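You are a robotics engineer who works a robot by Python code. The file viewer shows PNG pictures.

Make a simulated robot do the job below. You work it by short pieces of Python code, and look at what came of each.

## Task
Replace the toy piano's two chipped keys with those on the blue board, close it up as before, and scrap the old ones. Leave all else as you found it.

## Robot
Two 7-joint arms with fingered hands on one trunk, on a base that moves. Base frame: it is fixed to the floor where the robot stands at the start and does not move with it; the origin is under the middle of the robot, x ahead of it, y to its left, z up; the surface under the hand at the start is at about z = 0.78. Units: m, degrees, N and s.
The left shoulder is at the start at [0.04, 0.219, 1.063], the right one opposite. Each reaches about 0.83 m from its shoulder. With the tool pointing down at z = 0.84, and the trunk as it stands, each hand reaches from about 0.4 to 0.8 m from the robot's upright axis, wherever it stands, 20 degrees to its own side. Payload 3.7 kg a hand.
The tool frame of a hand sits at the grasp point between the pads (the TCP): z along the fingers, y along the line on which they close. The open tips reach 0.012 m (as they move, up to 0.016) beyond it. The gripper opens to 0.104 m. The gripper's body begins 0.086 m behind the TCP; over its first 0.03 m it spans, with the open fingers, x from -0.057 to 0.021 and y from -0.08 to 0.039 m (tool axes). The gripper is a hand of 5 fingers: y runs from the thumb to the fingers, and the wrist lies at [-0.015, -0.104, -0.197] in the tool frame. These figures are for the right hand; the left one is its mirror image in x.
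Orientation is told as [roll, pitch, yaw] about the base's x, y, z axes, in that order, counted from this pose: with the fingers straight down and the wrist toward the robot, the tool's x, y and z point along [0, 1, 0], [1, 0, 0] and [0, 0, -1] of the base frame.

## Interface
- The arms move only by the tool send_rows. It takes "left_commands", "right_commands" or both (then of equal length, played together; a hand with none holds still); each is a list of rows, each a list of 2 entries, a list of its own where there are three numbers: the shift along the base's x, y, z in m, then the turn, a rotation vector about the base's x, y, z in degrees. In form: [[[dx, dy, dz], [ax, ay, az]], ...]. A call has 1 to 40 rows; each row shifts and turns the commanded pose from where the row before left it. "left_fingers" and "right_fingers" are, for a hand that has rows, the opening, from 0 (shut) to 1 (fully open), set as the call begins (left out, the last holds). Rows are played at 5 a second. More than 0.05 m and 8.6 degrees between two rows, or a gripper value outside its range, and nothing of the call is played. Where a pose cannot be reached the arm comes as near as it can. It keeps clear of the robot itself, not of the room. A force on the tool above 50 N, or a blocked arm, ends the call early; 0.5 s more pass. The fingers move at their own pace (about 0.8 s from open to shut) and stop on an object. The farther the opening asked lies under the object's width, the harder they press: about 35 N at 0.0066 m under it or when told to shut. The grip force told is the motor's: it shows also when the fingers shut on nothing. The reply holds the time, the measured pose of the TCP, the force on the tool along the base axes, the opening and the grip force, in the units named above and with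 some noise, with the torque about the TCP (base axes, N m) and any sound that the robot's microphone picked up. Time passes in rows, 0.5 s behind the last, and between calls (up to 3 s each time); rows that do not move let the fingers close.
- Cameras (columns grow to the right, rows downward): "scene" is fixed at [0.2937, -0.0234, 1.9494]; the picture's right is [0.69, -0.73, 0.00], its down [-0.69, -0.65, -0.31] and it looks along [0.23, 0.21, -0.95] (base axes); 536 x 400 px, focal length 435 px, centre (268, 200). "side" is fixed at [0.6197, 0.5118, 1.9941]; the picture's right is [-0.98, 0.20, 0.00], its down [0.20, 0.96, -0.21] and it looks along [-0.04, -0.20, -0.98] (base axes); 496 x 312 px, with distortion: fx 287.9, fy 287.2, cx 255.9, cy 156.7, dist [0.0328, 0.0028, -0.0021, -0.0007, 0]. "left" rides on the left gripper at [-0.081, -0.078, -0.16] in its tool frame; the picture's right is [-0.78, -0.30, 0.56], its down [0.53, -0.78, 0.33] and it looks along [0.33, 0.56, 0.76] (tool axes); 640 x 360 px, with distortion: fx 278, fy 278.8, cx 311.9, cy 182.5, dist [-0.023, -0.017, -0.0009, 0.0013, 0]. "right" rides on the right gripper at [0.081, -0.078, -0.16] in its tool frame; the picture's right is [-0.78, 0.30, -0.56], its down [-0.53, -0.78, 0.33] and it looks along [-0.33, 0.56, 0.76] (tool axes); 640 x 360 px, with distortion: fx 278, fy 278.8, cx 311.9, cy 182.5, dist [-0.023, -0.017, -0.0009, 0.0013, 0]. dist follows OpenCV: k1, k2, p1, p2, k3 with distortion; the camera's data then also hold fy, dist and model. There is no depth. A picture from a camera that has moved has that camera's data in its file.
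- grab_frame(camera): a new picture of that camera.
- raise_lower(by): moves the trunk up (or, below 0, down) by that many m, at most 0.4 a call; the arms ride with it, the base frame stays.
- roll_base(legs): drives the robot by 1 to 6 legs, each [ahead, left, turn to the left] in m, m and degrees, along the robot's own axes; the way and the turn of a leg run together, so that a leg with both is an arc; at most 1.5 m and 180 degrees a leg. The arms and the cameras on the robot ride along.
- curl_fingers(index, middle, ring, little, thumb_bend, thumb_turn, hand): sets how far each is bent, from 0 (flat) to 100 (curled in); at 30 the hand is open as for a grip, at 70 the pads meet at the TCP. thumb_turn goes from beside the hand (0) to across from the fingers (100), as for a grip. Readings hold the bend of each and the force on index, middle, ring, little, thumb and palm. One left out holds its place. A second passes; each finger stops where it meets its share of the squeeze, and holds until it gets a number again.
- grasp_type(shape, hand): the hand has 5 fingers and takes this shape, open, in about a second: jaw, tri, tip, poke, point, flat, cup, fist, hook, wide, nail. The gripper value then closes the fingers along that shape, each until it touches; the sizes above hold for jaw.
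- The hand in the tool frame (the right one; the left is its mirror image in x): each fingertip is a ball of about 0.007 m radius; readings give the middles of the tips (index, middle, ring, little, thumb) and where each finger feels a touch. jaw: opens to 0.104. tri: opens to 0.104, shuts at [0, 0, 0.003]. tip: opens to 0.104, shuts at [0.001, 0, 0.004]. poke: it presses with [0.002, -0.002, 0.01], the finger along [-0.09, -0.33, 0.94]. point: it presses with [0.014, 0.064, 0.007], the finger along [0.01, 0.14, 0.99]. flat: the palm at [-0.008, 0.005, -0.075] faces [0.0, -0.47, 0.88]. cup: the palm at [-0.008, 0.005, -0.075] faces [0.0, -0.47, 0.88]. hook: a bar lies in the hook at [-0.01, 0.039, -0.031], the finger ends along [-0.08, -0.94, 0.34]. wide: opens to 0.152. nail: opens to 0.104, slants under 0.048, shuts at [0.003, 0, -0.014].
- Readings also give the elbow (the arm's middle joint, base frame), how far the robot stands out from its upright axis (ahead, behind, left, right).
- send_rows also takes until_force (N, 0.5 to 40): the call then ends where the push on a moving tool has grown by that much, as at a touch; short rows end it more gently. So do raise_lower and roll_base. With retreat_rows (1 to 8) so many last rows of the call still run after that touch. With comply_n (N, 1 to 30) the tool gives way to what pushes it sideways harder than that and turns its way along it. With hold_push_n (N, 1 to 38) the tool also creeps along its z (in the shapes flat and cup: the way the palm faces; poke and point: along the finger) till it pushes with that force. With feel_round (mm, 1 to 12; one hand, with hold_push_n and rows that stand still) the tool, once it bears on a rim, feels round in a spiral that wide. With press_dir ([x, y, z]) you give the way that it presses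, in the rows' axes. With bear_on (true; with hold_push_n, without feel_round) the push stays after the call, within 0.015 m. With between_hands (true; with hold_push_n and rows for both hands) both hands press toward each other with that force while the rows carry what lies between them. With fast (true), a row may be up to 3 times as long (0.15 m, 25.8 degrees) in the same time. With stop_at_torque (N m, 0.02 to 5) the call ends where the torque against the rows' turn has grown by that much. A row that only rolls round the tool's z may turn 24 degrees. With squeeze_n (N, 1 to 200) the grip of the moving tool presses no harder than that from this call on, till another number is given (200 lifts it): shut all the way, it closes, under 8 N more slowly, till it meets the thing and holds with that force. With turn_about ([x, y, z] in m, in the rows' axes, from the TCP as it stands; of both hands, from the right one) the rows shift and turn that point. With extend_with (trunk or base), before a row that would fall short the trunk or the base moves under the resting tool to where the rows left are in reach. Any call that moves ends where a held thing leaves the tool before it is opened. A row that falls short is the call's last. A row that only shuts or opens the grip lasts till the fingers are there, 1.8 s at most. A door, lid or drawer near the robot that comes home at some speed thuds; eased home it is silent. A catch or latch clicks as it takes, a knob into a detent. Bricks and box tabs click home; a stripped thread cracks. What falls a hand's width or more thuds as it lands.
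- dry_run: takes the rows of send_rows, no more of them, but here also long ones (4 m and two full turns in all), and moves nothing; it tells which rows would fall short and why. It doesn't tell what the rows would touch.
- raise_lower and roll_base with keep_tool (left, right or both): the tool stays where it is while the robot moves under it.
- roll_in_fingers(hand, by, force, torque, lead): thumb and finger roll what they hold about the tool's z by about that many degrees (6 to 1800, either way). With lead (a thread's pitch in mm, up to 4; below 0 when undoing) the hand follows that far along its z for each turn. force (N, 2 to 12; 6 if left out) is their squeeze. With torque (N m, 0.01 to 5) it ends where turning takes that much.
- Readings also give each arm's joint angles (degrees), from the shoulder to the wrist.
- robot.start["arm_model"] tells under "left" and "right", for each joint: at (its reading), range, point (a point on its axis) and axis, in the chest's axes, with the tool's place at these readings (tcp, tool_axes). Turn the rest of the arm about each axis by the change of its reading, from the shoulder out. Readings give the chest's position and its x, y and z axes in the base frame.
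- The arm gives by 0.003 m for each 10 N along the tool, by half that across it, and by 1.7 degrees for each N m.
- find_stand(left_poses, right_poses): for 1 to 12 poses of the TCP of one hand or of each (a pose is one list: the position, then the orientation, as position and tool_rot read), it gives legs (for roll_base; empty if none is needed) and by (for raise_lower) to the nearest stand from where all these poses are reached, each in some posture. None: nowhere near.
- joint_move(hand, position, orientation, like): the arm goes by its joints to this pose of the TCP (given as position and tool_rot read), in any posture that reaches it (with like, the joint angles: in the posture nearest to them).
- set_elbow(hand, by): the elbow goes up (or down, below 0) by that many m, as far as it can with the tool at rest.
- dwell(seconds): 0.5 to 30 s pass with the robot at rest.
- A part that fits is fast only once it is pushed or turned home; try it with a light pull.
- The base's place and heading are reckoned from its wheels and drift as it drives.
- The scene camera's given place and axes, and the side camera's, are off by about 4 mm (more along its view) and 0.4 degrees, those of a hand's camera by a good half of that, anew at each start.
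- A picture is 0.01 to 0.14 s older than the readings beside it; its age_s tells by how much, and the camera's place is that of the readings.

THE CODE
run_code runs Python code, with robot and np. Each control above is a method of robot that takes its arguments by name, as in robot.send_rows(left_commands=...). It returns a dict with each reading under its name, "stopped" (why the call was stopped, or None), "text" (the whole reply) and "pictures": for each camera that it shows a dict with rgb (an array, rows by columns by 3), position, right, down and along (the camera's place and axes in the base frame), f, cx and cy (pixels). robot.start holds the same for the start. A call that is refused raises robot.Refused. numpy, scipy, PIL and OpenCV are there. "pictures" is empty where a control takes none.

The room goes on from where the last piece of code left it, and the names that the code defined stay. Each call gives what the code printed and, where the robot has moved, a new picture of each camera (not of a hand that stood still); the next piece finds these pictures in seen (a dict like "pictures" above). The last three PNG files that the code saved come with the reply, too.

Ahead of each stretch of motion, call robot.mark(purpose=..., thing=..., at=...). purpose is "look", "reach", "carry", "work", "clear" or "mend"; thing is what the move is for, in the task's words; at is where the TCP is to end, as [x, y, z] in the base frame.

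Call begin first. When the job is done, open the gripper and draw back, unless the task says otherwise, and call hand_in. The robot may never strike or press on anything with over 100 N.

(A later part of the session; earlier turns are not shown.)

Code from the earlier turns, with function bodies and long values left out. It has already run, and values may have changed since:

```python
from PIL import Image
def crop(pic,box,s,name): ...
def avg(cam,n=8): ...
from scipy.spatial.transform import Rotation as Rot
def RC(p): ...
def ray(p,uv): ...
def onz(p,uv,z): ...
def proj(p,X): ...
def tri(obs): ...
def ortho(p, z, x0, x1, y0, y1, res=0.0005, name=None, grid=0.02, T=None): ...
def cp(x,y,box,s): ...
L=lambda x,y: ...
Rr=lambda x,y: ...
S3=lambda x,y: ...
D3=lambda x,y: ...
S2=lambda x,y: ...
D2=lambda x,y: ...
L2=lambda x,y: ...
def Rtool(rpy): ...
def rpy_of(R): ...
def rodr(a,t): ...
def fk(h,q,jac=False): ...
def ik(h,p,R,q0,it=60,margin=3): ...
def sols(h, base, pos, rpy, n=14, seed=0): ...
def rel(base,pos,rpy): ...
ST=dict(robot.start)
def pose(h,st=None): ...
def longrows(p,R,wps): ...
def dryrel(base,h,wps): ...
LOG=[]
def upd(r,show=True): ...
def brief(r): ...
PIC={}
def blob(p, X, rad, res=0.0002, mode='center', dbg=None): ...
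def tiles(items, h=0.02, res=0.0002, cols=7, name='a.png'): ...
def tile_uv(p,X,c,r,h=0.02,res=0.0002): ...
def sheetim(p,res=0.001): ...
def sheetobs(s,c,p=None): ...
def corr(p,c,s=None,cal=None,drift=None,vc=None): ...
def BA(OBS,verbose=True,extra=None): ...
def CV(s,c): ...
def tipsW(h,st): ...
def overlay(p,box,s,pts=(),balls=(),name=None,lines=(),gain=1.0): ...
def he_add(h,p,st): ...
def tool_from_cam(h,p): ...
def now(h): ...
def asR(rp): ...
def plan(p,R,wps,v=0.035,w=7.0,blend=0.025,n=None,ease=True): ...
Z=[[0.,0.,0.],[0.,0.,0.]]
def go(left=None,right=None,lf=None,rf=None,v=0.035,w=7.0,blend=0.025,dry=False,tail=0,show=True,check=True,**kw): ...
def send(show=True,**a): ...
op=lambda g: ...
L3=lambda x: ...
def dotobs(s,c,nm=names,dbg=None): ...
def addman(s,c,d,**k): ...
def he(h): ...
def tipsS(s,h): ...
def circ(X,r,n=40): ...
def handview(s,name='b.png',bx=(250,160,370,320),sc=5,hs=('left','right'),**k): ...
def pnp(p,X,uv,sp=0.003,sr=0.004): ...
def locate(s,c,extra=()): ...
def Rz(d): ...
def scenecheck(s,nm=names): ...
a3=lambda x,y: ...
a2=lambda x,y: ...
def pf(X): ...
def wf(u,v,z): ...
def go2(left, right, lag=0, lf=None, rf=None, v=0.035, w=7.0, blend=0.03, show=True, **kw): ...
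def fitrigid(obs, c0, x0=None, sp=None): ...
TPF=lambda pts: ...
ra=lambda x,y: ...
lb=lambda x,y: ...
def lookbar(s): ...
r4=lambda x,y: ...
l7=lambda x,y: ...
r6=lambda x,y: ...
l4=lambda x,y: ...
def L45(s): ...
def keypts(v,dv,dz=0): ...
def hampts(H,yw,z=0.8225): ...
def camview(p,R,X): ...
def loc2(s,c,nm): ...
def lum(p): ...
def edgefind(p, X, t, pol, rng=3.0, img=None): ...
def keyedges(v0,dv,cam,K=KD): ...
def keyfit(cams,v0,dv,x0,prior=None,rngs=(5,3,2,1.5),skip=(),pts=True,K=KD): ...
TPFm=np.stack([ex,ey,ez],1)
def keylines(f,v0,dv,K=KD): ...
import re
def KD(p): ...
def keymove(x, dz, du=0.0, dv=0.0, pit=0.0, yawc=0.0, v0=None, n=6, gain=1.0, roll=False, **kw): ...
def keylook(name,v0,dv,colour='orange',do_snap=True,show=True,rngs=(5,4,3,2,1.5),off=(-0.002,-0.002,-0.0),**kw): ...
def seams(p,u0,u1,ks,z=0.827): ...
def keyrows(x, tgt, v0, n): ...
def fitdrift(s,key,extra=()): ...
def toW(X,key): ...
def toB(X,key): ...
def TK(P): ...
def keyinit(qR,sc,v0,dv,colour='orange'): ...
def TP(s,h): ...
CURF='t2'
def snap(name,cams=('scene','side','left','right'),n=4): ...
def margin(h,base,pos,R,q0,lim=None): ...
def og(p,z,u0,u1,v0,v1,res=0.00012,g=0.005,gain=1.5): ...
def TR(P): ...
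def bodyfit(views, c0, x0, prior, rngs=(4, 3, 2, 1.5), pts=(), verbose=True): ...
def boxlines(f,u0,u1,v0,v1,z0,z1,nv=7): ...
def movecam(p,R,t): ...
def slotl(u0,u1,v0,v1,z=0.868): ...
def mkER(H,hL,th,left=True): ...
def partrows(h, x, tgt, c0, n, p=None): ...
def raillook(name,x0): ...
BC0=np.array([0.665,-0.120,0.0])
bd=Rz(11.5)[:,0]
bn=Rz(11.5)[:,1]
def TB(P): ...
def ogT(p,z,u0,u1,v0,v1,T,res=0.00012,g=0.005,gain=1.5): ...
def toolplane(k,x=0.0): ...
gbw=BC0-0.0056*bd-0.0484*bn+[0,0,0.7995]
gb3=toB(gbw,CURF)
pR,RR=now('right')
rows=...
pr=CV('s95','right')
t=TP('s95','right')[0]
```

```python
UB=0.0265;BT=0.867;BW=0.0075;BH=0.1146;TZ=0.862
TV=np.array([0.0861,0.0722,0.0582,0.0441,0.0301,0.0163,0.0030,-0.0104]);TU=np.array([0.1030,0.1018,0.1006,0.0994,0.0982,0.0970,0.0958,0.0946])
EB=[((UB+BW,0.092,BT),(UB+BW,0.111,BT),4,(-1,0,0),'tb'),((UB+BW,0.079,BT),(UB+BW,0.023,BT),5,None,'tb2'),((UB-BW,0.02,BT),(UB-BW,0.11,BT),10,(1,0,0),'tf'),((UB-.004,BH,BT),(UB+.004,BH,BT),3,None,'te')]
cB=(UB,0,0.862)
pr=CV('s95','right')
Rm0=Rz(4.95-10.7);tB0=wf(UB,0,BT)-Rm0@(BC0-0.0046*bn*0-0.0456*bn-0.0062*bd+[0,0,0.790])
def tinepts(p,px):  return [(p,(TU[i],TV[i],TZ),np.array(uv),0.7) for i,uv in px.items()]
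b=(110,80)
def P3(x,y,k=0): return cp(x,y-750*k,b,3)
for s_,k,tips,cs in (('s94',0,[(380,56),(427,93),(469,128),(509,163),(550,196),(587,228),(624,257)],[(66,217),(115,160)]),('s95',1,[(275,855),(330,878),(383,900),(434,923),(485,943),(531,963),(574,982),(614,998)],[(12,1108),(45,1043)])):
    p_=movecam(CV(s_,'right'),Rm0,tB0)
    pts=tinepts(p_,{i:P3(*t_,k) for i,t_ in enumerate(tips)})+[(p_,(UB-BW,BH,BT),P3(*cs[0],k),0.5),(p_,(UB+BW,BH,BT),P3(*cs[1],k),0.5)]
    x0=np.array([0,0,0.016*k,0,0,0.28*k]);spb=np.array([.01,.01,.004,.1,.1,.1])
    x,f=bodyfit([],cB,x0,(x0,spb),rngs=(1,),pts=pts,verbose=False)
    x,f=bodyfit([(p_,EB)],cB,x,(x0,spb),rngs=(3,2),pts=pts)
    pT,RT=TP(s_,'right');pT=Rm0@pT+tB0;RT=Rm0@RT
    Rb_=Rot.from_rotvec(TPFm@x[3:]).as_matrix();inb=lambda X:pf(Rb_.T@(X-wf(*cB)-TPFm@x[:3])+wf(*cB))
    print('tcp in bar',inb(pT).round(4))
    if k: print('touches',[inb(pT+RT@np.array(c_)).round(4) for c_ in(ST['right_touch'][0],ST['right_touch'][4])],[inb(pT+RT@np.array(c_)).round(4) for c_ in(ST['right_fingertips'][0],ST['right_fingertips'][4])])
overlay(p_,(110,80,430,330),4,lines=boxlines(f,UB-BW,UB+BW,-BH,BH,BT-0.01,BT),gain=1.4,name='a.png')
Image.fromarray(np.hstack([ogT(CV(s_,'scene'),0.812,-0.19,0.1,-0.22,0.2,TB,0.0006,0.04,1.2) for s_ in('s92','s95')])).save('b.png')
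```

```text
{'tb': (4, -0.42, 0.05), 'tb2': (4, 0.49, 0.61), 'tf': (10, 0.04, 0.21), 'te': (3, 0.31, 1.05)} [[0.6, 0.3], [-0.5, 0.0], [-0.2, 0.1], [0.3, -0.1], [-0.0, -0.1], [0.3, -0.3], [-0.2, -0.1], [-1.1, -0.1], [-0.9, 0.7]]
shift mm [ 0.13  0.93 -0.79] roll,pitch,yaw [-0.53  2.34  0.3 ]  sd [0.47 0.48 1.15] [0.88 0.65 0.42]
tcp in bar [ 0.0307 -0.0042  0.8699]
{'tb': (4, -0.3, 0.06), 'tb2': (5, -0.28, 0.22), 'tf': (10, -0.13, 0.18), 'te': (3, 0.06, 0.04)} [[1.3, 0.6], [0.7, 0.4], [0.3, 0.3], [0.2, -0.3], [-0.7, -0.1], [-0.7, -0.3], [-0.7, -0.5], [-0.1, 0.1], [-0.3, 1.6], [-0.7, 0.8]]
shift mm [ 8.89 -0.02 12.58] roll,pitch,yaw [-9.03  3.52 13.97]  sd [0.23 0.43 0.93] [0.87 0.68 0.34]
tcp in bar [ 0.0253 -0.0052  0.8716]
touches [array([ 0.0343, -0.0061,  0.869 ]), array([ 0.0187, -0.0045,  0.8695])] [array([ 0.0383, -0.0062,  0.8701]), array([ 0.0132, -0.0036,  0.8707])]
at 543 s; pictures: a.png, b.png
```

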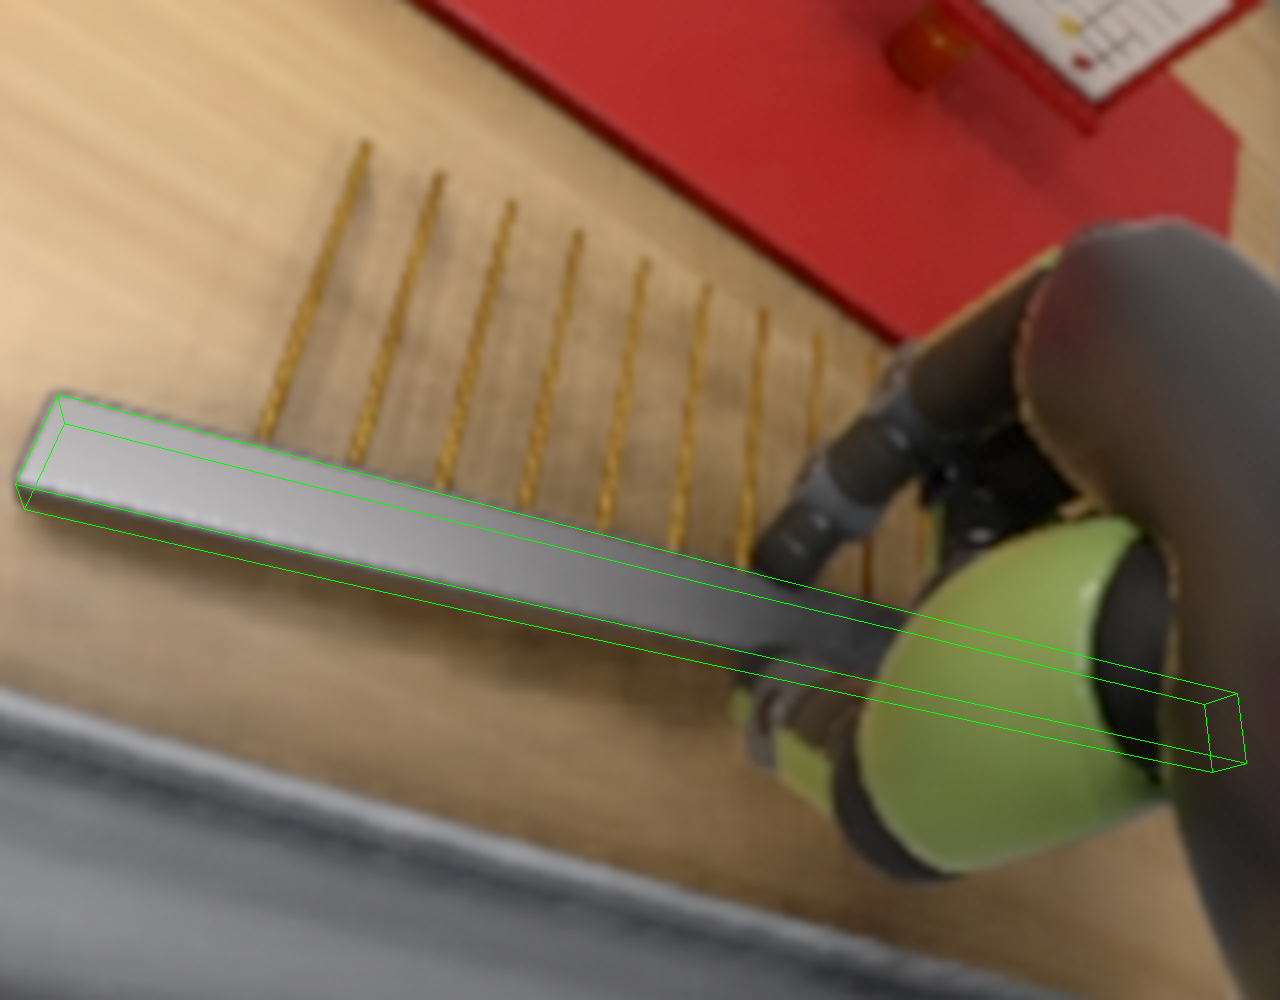

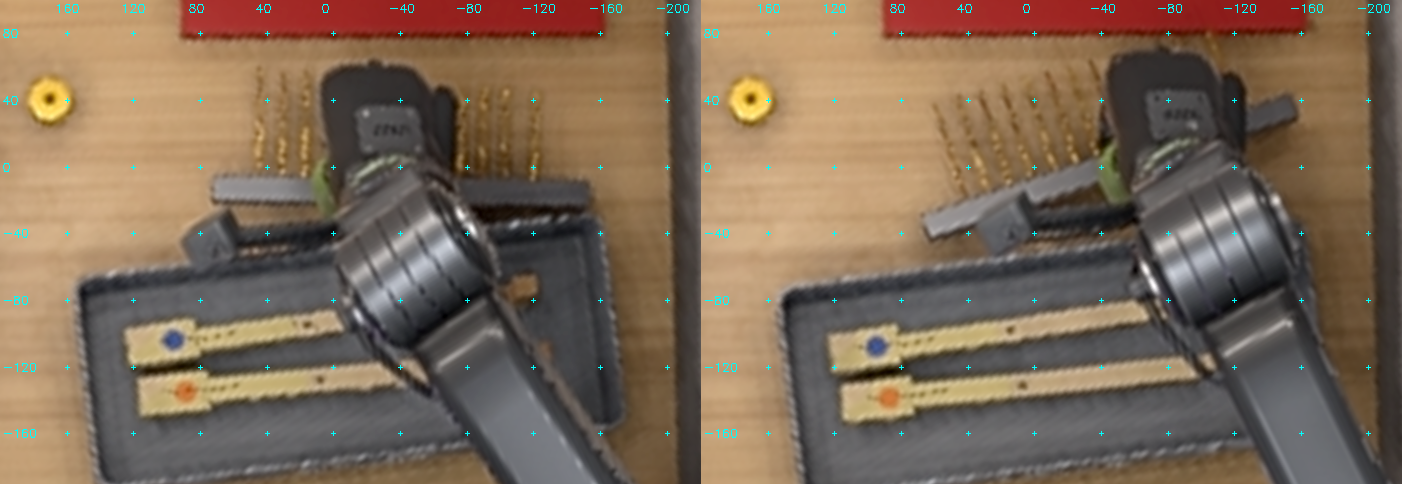

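```python
i1=overlay(CV('s95','scene'),(350,220,470,300),8,gain=1.3);i2=overlay(CV('s95','side'),(190,25,250,105),8,gain=1.5)
Image.fromarray(np.hstack([i1,i2])).save('a.png')
for t in LOG:
    ck=float(re.search(r'clock: (\S+)',t).group(1))
    if 345<ck<373 and 'right_position' in t:
        g=lambda k:(re.search(k+r': (.*)',t) or [0,''])[1]
        F=eval(g('right_fingertips'))
        print(ck,g('right_shape'),g('right_position'),g('right_tool_rot'),g('right_contact_force'),g('right_finger_gap'),g('right_finger forces'),g('right_touch'),F[0],F[4])
ks=['s32','s33','s34','s35','s36','s37']
Image.fromarray(np.vstack([np.hstack([overlay(PIC[k]['right'],(100,70,420,330),1.5,gain=1.3) if 'right' in PIC.get(k,{}) else np.zeros((390,480,3),np.uint8) for k in ks[i:i+3]]) for i in(0,3)])).save('b.png')
print([(k,PIC[k]['st']['clock']) for k in ks])
```

```text
346.6 tri [0.6216, 0.254, 0.8711] [0.5, -5.5, 5.1] [-0.7, -0.3, 7.9] 0.0164 [7.7, 0.0, 0.1, 0.0, 0.1, 0.0] [[0.0122, 0.0141, 0.0115], -, -, -, -] [0.0089, 0.0133, 0.0043] [0.0005, -0.0167, 0.0028]
348.5 tri [0.6199, 0.2527, 0.8685] [-0.1, -11.8, 4.8] [1.0, -0.6, 4.6] 0.0172 [4.4, 0.1, 0.0, 0.0, 0.1, 0.1] [[0.013, 0.0179, 0.0123], -, -, -, -] [0.0087, 0.0178, 0.0042] [0.0005, -0.0167, 0.0028]
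349.6 tri [0.6227, 0.2531, 0.8722] [0.0, -12.0, 4.7] [2.1, -0.1, 7.6] 0.0108 [11.7, 5.3, 0.1, 0.0, 10.7, 0.1] [[0.0123, 0.0107, 0.0094], [-0.0091, 0.0072, 0.0062], -, -, [0.0008, -0.0086, 0.0039]] [0.0083, 0.012, 0.0052] [-0.0003, -0.0137, 0.0013]
350.1 tri [0.6223, 0.2529, 0.8727] [-0.2, -12.1, 4.7] [0.7, 0.1, 8.6] 0.0088 [9.2, 12.3, 0.1, 0.1, 11.9, 0.1] [[0.0086, 0.007, 0.0069], [-0.0074, 0.0071, 0.0075], -, -, [0.0004, -0.0094, 0.0042]] [0.0096, 0.0102, 0.0047] [0.0004, -0.0138, 0.0032]
351.6 tri [0.6206, 0.2476, 0.8857] [0.0, -5.8, 5.1] [0.1, -0.6, -0.1] 0.0264 [0.1, 0.1, 0.1, 0.0, 0.0, 0.1]  [0.0098, 0.0202, 0.0034] [0.0002, -0.0217, 0.0028]
352.5 tip [0.6206, 0.248, 0.8856] [-0.1, -5.6, 5.2] [-0.2, 0.5, -0.7] 0.1039 [0.0, 0.0, 0.0, 0.1, 0.0, 0.1]  [0.0007, 0.0585, 0.0018] [0.0, -0.0593, 0.0016]
354.0 tip [0.6215, 0.2469, 0.8769] [-0.1, -5.7, 5.1] [-0.5, 0.3, -0.6] 0.0211 [0.1, 0.0, 0.0, 0.1, 0.0, 0.1]  [-0.0002, 0.0163, 0.0046] [0.0002, -0.0179, 0.0029]
356.1 tip [0.6205, 0.2456, 0.8632] [-0.2, -6.0, 4.9] [0.5, -0.7, 2.1] 0.0173 [3.5, 0.1, 0.0, 0.1, 0.1, 0.1] [[0.0015, 0.0172, 0.0034], -, -, -, -] [0.0, 0.0161, 0.0036] [0.0005, -0.0168, 0.0022]
357.4 tip [0.6207, 0.2462, 0.8638] [-0.3, -6.0, 4.9] [-1.2, -0.6, 0.2] 0.0208 [3.5, 0.1, 0.0, 0.0, 0.0, 0.1] [[0.0015, 0.0156, 0.0021], -, -, -, -] [0.0002, 0.0164, 0.0027] [0.0005, -0.0168, 0.0022]
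358.5 tip [0.6209, 0.246, 0.8639] [-0.3, -6.0, 4.9] [0.0, 0.1, -0.1] 0.0091 [19.3, 0.0, 0.1, 0.1, 16.5, 0.0] [[0.0011, 0.0094, 0.004], -, -, -, [-0.0003, -0.0079, 0.0028]] [0.0008, 0.0118, 0.0045] [0.0002, -0.013, 0.0024]
360.4 tip [0.6206, 0.2479, 0.8704] [-0.1, -6.1, 4.8] [0.3, -1.1, -2.7] 0.0086 [21.6, 0.1, 0.0, 0.0, 18.3, 0.1] [[0.0014, 0.0095, 0.0046], -, -, -, [0.001, -0.0079, 0.0026]] [0.0028, 0.0119, 0.0052] [0.0006, -0.0142, 0.0028]
362.5 tip [0.621, 0.2448, 0.8876] [-0.1, -6.1, 4.9] [-0.1, -0.2, -2.6] 0.0082 [21.3, 0.0, 0.1, 0.0, 18.5, 0.0] [[0.0024, 0.0096, 0.0045], -, -, -, [0.0007, -0.0074, 0.0033]] [0.0028, 0.0119, 0.0052] [-0.0001, -0.0125, 0.004]
368.4 tip [0.6663, -0.1244, 0.8061] [3.4, -2.7, 10.5] [-1.1, 0.4, -2.7] 0.0076 [21.9, 0.1, 0.0, 0.0, 18.8, 0.0] [[0.0016, 0.0088, 0.0037], -, -, -, [0.0014, -0.0086, 0.0023]] [0.0028, 0.0119, 0.0052] [0.0026, -0.0134, 0.0032]
370.5 tip [0.6669, -0.1224, 0.7928] [3.7, -2.9, 12.4] [0.0, 0.1, -1.3] 0.0072 [21.3, 0.1, 0.1, 0.1, 19.6, 0.0] [[0.0017, 0.0081, 0.0042], -, -, -, [0.0004, -0.0085, 0.0036]] [0.0015, 0.0129, 0.0039] [0.0008, -0.0131, 0.0035]
371.0 tip [0.6665, -0.1229, 0.7928] [3.7, -2.9, 12.3] [0.0, 1.2, -1.0] 0.0072 [21.8, 0.0, 0.0, 0.0, 19.9, 0.1] [[0.0013, 0.0097, 0.0043], -, -, -, [0.0013, -0.0088, 0.0038]] [0.0015, 0.0129, 0.0039] [0.0008, -0.0131, 0.0035]
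372.5 tip [0.6667, -0.1225, 0.7932] [3.7, -3.0, 12.4] [1.1, 0.0, 2.1] 0.0204 [0.2, 0.0, 0.0, 0.0, 1.9, 0.1] [[-0.0021, 0.0169, 0.0064], -, -, -, [0.0029, -0.0222, 0.0121]] [0.0006, 0.017, 0.0036] [0.0011, -0.0192, 0.003]
[('s32', 358.5), ('s33', 360.4), ('s34', 362.5), ('s35', 368.4), ('s36', 371.0), ('s37', 372.5)]
at 543 s; pictures: a.png, b.png
```

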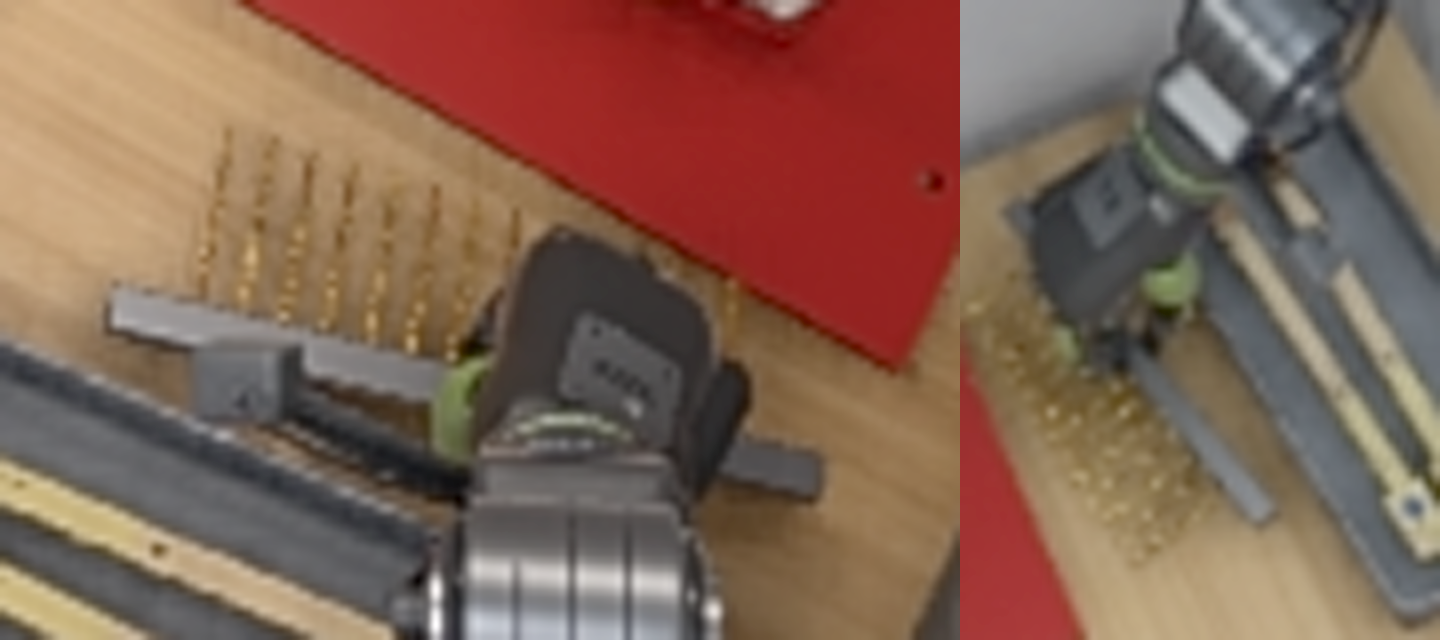

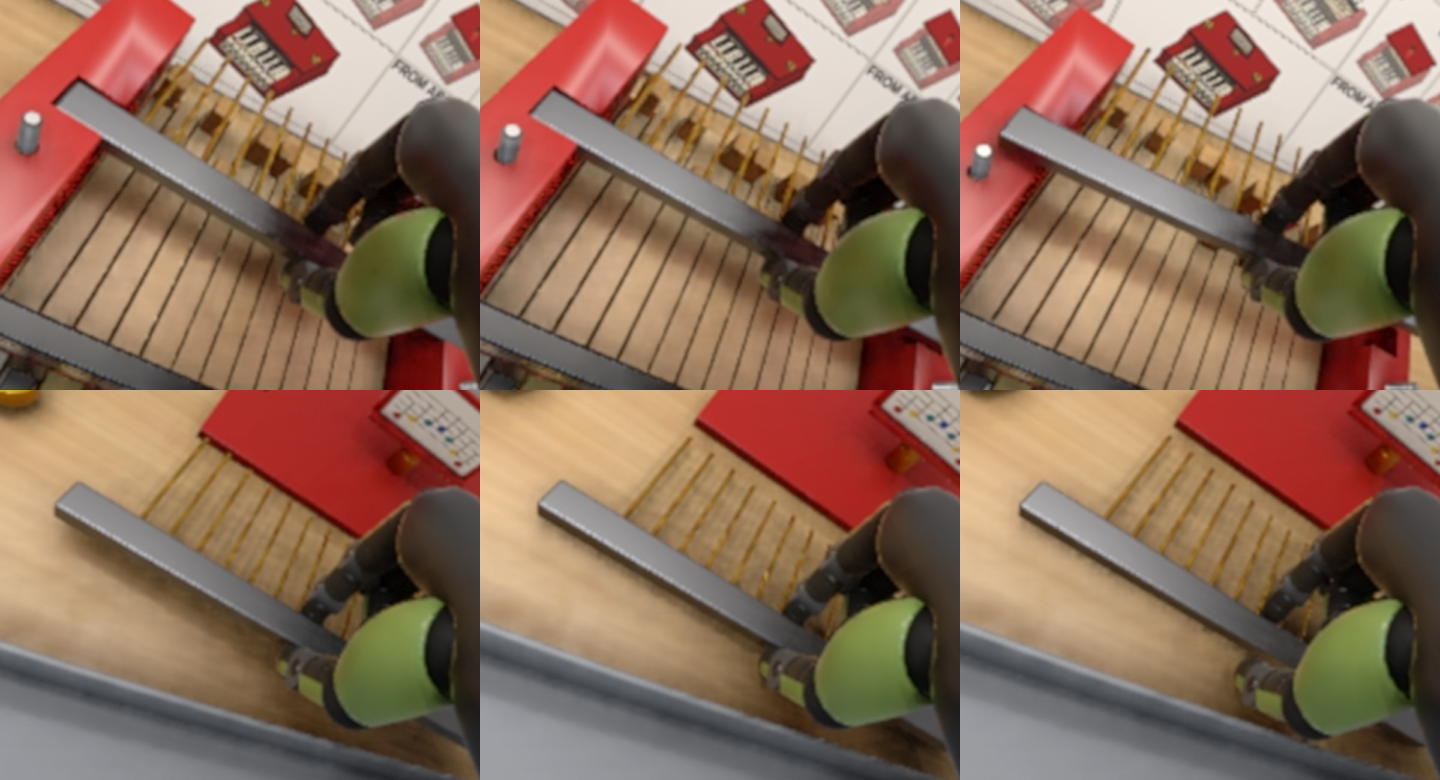

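```python
pR,RR=now('right')
R2=rodr(bd,np.radians(7))@Rz(-15)@RR
robot.mark(purpose='mend',thing='tine bar, askew in the pinch',at=[float(x) for x in pR+0.04*bn+[0,0,0.005]])
r=go(right=[(pR+0.04*bn-0.002*bd+[0,0,0.005],R2)],v=0.008,w=2.2,tail=4,squeeze_n=20)
print(ST['right_fingertips'][0],ST['right_fingertips'][4])
snap('s96',('right','scene','side'),n=6)
i1=overlay(CV('s96','scene'),(335,210,455,290),6,gain=1.3);i2=overlay(CV('s96','side'),(190,25,250,105),6,gain=1.5)
Image.fromarray(np.hstack([i1,i2])).save('a.png');overlay(CV('s96','right'),(110,80,430,330),4,gain=1.3,name='b.png')
```

```text
t 543.8 stopped: stopped in row 4 (right hand): the held thing left the tool; the commanded pose is now the measured one
  left [0.5508, 0.4712, 0.9524] [0.1, -0.3, -34.8] F [0.6, -0.6, 0.3] T [0.02, -0.01, 0.0] gap 0.0255 gf 0.1 ff [0.0, 0.0, 0.0, 0.0, 0.0, 0.0] 
     q [-30.5, 93.2, 60.6, 105.3, 107.1, -81.2, -8.1] el [0.2318, 0.6365, 1.0088]
  right [0.6787, -0.1579, 0.8106] [1.3, 0.4, 7.9] F [0.0, 0.2, 0.2] T [0.0, 0.01, -0.02] gap 0.0022 gf 0.1 ff [0.0, 0.0, 0.0, 0.0, 0.1, 0.1] 
     q [97.5, 49.2, -95.9, 93.2, -105.1, 58.2, -143.0] el [0.3379, -0.3586, 1.0119]
  > right joints allow a turn about the tool's z of: [140.0, -10.0]
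  > stops so far: 1
  > stopped in row 4 (right hand): the held thing left the tool; the commanded pose is now the measured one
[0.0007, 0.0083, 0.004] [-0.001, -0.0073, 0.0026]
at 544 s; pictures: scene, right, side, a.png, b.png
```

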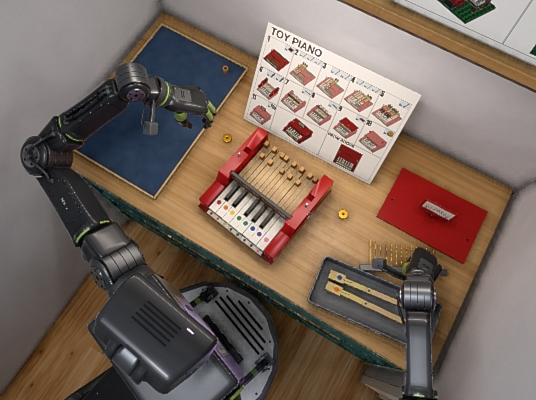

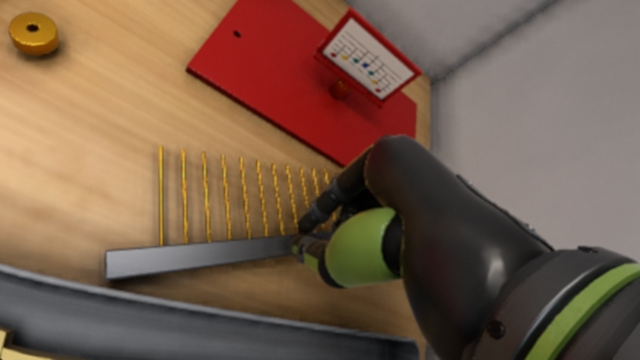

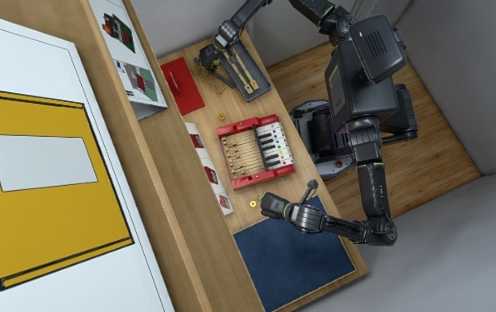

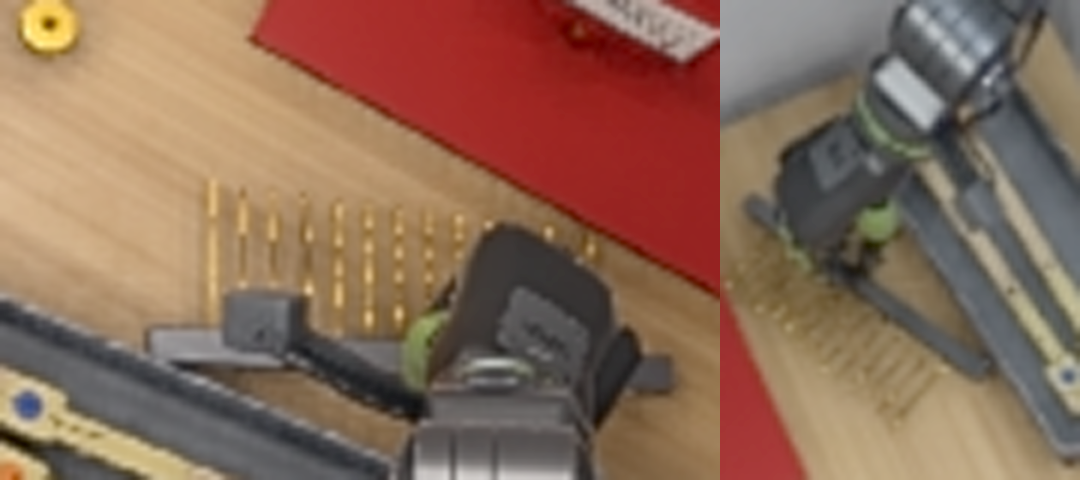

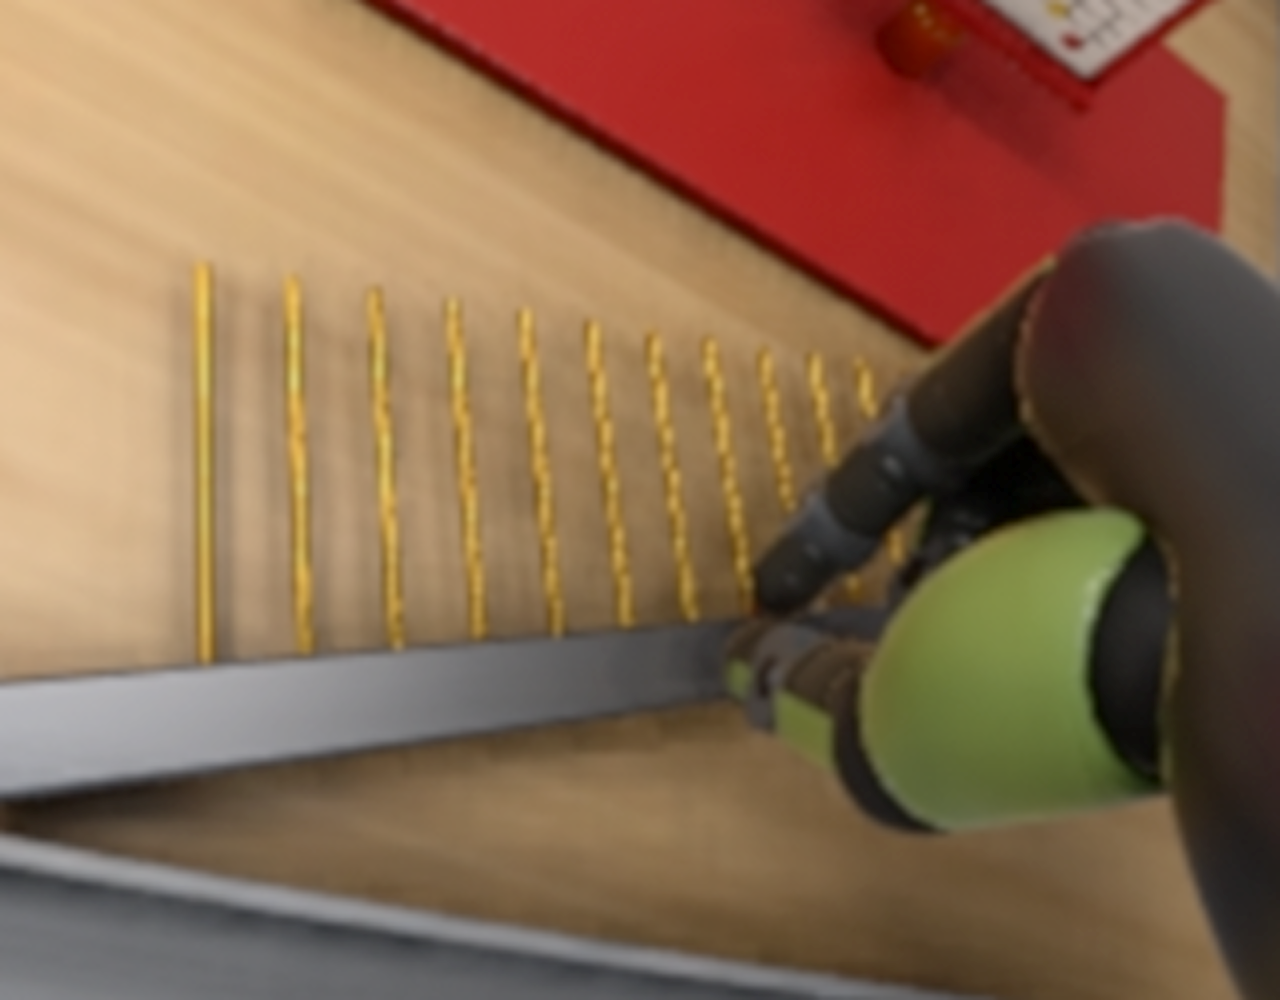

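```python
Image.fromarray(np.hstack([ogT(CV(s_,'scene'),0.79,-0.2,0.28,-0.24,0.2,TB,0.00062,0.04,1.2) for s_ in('s92','s96')])).save('a.png')
def barauto(p,x0,spb=None,verbose=True,views_extra=(),right_end=False):
    # edges of the bar and tines as ridges
    spb=np.array([.006,.006,.006,.1,.1,.1]) if spb is None else spb
    return bodyfit([(p,EB)]+list(views_extra),cB,x0,(x0,spb),verbose=verbose)
Image.fromarray(np.vstack([np.hstack([overlay(PIC[k]['right'],(120,85,345,275),3.3,gain=1.3) for k in kk]) for kk in(('s32','s34'),('s36','s94'))])).save('b.png')
print(LOG[-1][:900])
```

```text
clock: 543.8
left_position: [0.5508, 0.4712, 0.9524]
left_tool_rot: [0.1, -0.3, -34.8]
left_contact_force: [0.6, -0.6, 0.3]
left_torque: [0.02, -0.01, 0.0]
left_finger_gap: 0.0255
left_gripper_force: 0.1
left_shape: tri
left_bend: [61.0, 61.0, 95.0, 96.0, 60.0, 100.0]
left_finger forces: [0.0, 0.0, 0.0, 0.0, 0.0, 0.0]
left_fingertips: [[-0.0094, 0.019, 0.004], [0.0099, 0.0191, 0.0032], [0.0248, -0.0069, -0.055], [0.0374, -0.0079, -0.0617], [0.0, -0.0204, 0.0032]]
left_joint angles: [-30.5, 93.2, 60.6, 105.3, 107.1, -81.2, -8.1]
left_elbow: [0.2318, 0.6365, 1.0088]
right_position: [0.6787, -0.1579, 0.8106]
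right_tool_rot: [1.3, 0.4, 7.9]
right_contact_force: [0.0, 0.2, 0.2]
right_torque: [0.0, 0.01, -0.02]
right_finger_gap: 0.0022
right_gripper_force: 0.1
right_shape: tip
right_bend: [68.0, 93.0, 95.0, 96.0, 70.0, 100.0]
right_finger forces: [0.0, 0.0, 0.0, 0.0, 0.1, 0.1]
right_fingertips
at 544 s; pictures: a.png, b.png
```

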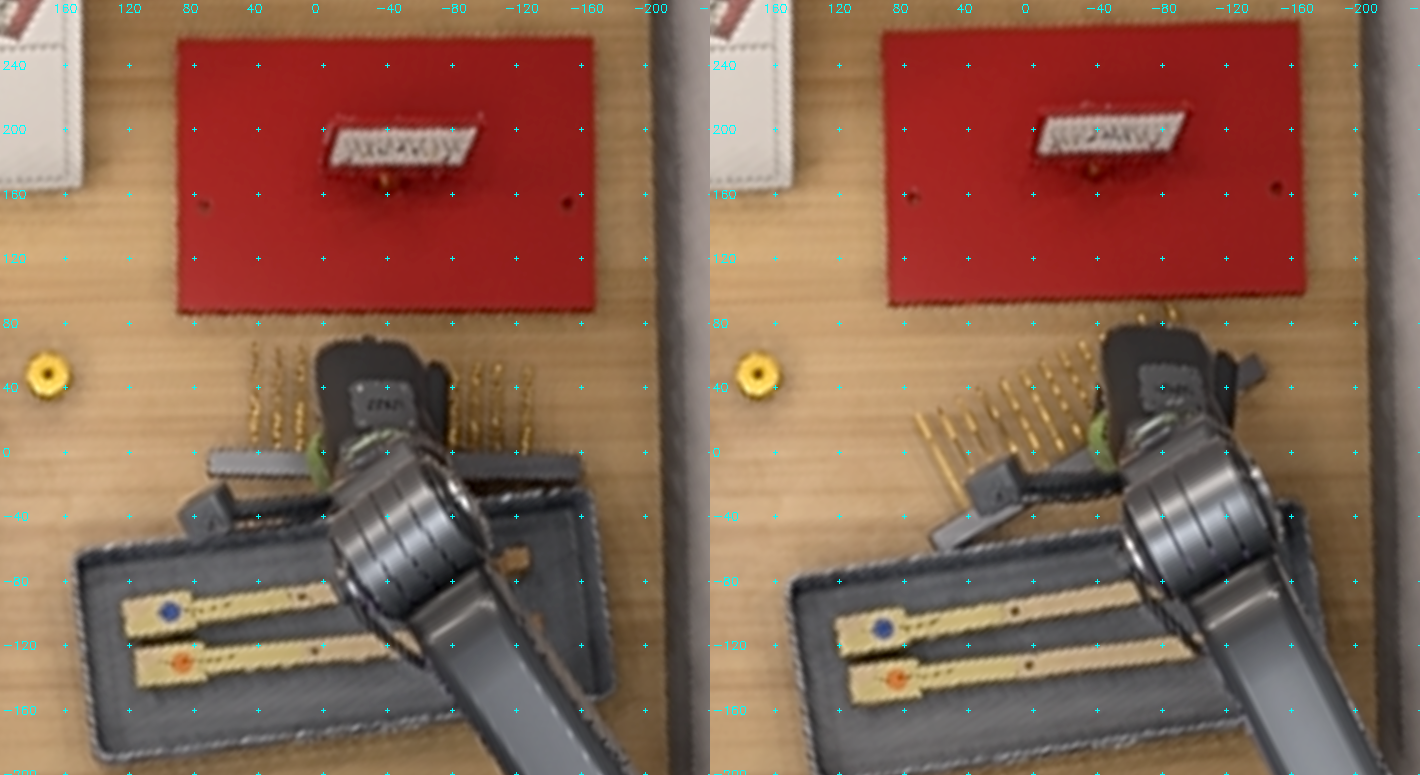

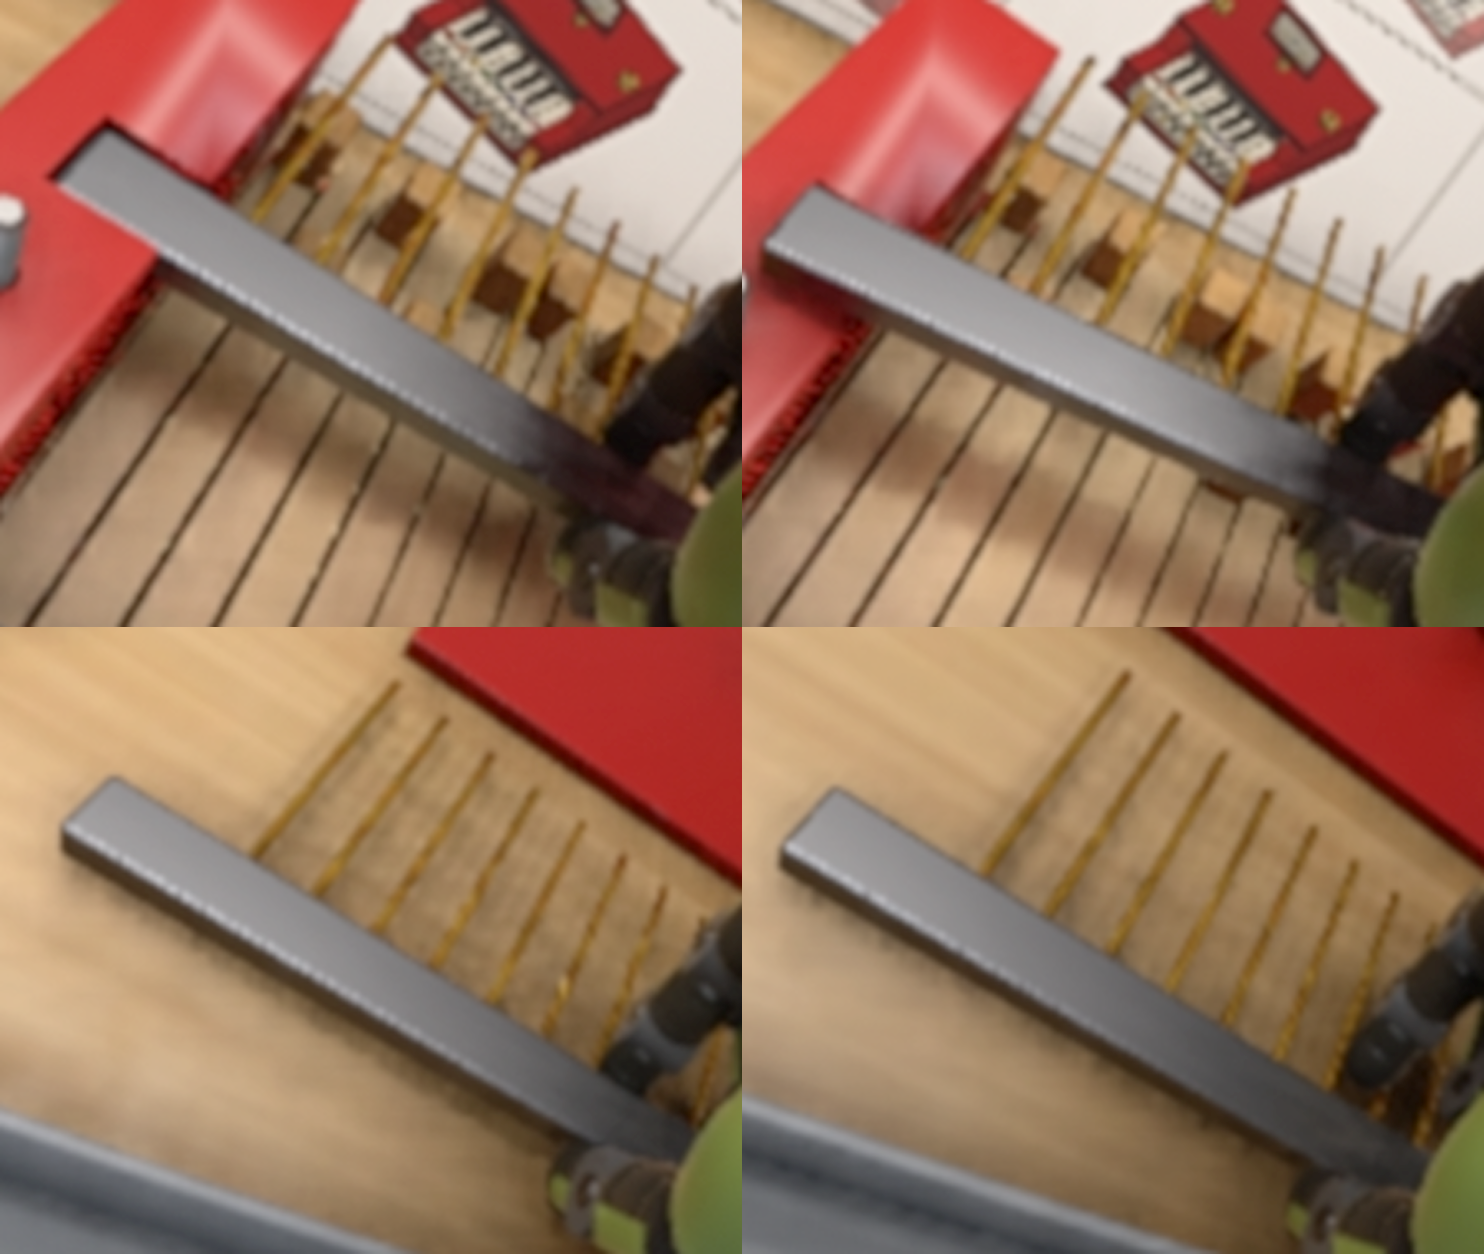

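```python
def fitintool(k,tips,cs,origin,sc_=3.3,box=(120,85)):
    P_=lambda x,y:cp(x-origin[0],y-origin[1],box,sc_)
    pT,RT=TP(k,'right')
    # put the tool at a nominal pose over the seated bar
    Rn=Rtool([0,0,4.95]);pn=wf(UB,-0.004,0.868);Rm_=Rn@RT.T;p_=movecam(CV(k,'right'),Rm_,pn-Rm_@pT)
    pts=tinepts(p_,{i:P_(*t_) for i,t_ in enumerate(tips)})+[(p_,(UB-BW,BH,BT),P_(*cs[0]),0.5),(p_,(UB+BW,BH,BT),P_(*cs[1]),0.5)]
    x0=np.zeros(6);spb=np.array([.01,.01,.01,.2,.2,.2])
    x,f=bodyfit([],cB,x0,(x0,spb),rngs=(1,),pts=pts,verbose=False)
    x,f=bodyfit([(p_,EB)],cB,x,(x0,spb),rngs=(3,2),pts=pts)
    Rb_=Rot.from_rotvec(TPFm@x[3:]).as_matrix();inb=lambda X:pf(Rb_.T@(X-wf(*cB)-TPFm@x[:3])+wf(*cB))
    st=PIC[k]['st'];print(k,'tcp in bar',inb(pn).round(4),'tips',[inb(pn+Rn@np.array(st['right_fingertips'][i])).round(4) for i in(0,4)],'tcp z',pT[2].round(4))
    return p_,f
A_=[fitintool('s32',[(390,38),(440,78),(487,116),(533,152),(577,188),(617,222),(656,256),(694,287)],[(57,178),(110,127)],(0,0)),
fitintool('s34',[(1091,58),(1146,92),(1196,128),(1246,160),(1294,190),(1339,219),(1381,247),(1423,276)],[(766,241),(817,185)],(742,0)),
fitintool('s36',[(398,682),(446,717),(492,752),(536,788),(582,821),(624,855),(663,887),(702,918)],[(62,827),(114,776)],(0,627)),
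fitintool('s94',[(1128,671),(1177,712),(1224,751),(1269,789),(1314,826),(1355,860),(1396,892)],[(781,847),(835,788)],(742,627))]
ims=[overlay(p_,(120,85,345,275),3.3,gain=1.3,lines=boxlines(f,UB-BW,UB+BW,-0.02,BH,BT-0.01,BT)) for p_,f in A_]
Image.fromarray(np.vstack([np.hstack(ims[:2]),np.hstack(ims[2:])])).save('b.png')
```

```text
{'tb': (4, 0.05, 0.15), 'tb2': (4, 0.37, 0.38), 'tf': (10, 0.2, 0.57), 'te': (3, 0.07, 0.06)} [[0.9, -1.0], [0.3, -0.9], [0.1, -0.5], [-0.1, 0.2], [-0.3, 0.4], [0.1, 0.6], [-0.0, 0.2], [-0.1, 0.5], [-1.4, 2.3], [-1.1, 0.7]]
shift mm [-1.42  0.23  3.96] roll,pitch,yaw [0.75 6.19 0.31]  sd [0.52 0.49 1.13] [0.79 0.59 0.48]
s32 tcp in bar [ 0.0277 -0.0042  0.8642] tips [array([ 0.0399, -0.0035,  0.861 ]), array([ 0.015 , -0.004 ,  0.8604])] tcp z 0.8636
{'tb': (4, 0.02, 0.48), 'tb2': (4, 0.12, 0.61), 'tf': (10, 0.13, 0.12), 'te': (3, 0.07, 0.11)} [[1.4, -0.1], [0.3, 0.0], [0.3, -0.7], [0.0, -0.5], [-0.2, 0.0], [-0.2, 0.4], [-0.1, 0.6], [-0.3, 0.2], [-0.7, 2.1], [-1.3, 0.6]]
shift mm [-0.67  0.74  1.1 ] roll,pitch,yaw [-4.43  5.23  3.84]  sd [0.35 0.53 1.  ] [0.84 0.62 0.44]
s34 tcp in bar [ 0.0264 -0.0051  0.8665] tips [array([ 0.0389, -0.0028,  0.8627]), array([ 0.0144, -0.004 ,  0.8615])] tcp z 0.8874
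{'tb2': (3, -0.18, 0.17), 'tf': (10, 0.0, 0.12), 'te': (3, 0.38, 0.01)} [[0.3, -0.3], [-0.2, -0.0], [-0.3, 0.2], [0.1, -0.1], [-0.4, 0.3], [-0.3, 0.1], [0.1, -0.1], [0.3, -0.0], [-1.7, -0.2], [-1.2, -0.3]]
shift mm [-0.95  1.84  0.9 ] roll,pitch,yaw [-6.04  3.62 -2.71]  sd [0.35 0.65 0.84] [0.95 0.48 0.48]
s36 tcp in bar [ 0.0274 -0.0063  0.8665] tips [array([ 0.0405, -0.0038,  0.8636]), array([ 0.0145, -0.0057,  0.8623])] tcp z 0.7936
{'tb': (4, -0.36, 0.06), 'tb2': (4, 0.53, 0.6), 'tf': (10, 0.06, 0.18), 'te': (3, 0.12, 1.04)} [[0.3, 0.6], [0.0, 0.1], [-0.0, -0.0], [0.2, -0.1], [-0.1, -0.4], [0.2, -0.2], [-0.3, -0.1], [-1.1, 0.4], [-1.0, 0.2]]
shift mm [-4.25  0.57 -2.29] roll,pitch,yaw [-0.94  1.28 -0.09]  sd [0.46 0.52 1.12] [0.92 0.65 0.45]
s94 tcp in bar [ 0.0306 -0.0047  0.8703] tips [array([ 0.0468, -0.0052,  0.8677]), array([ 0.0126, -0.0048,  0.867 ])] tcp z 0.7919
at 544 s; pictures: b.png
```

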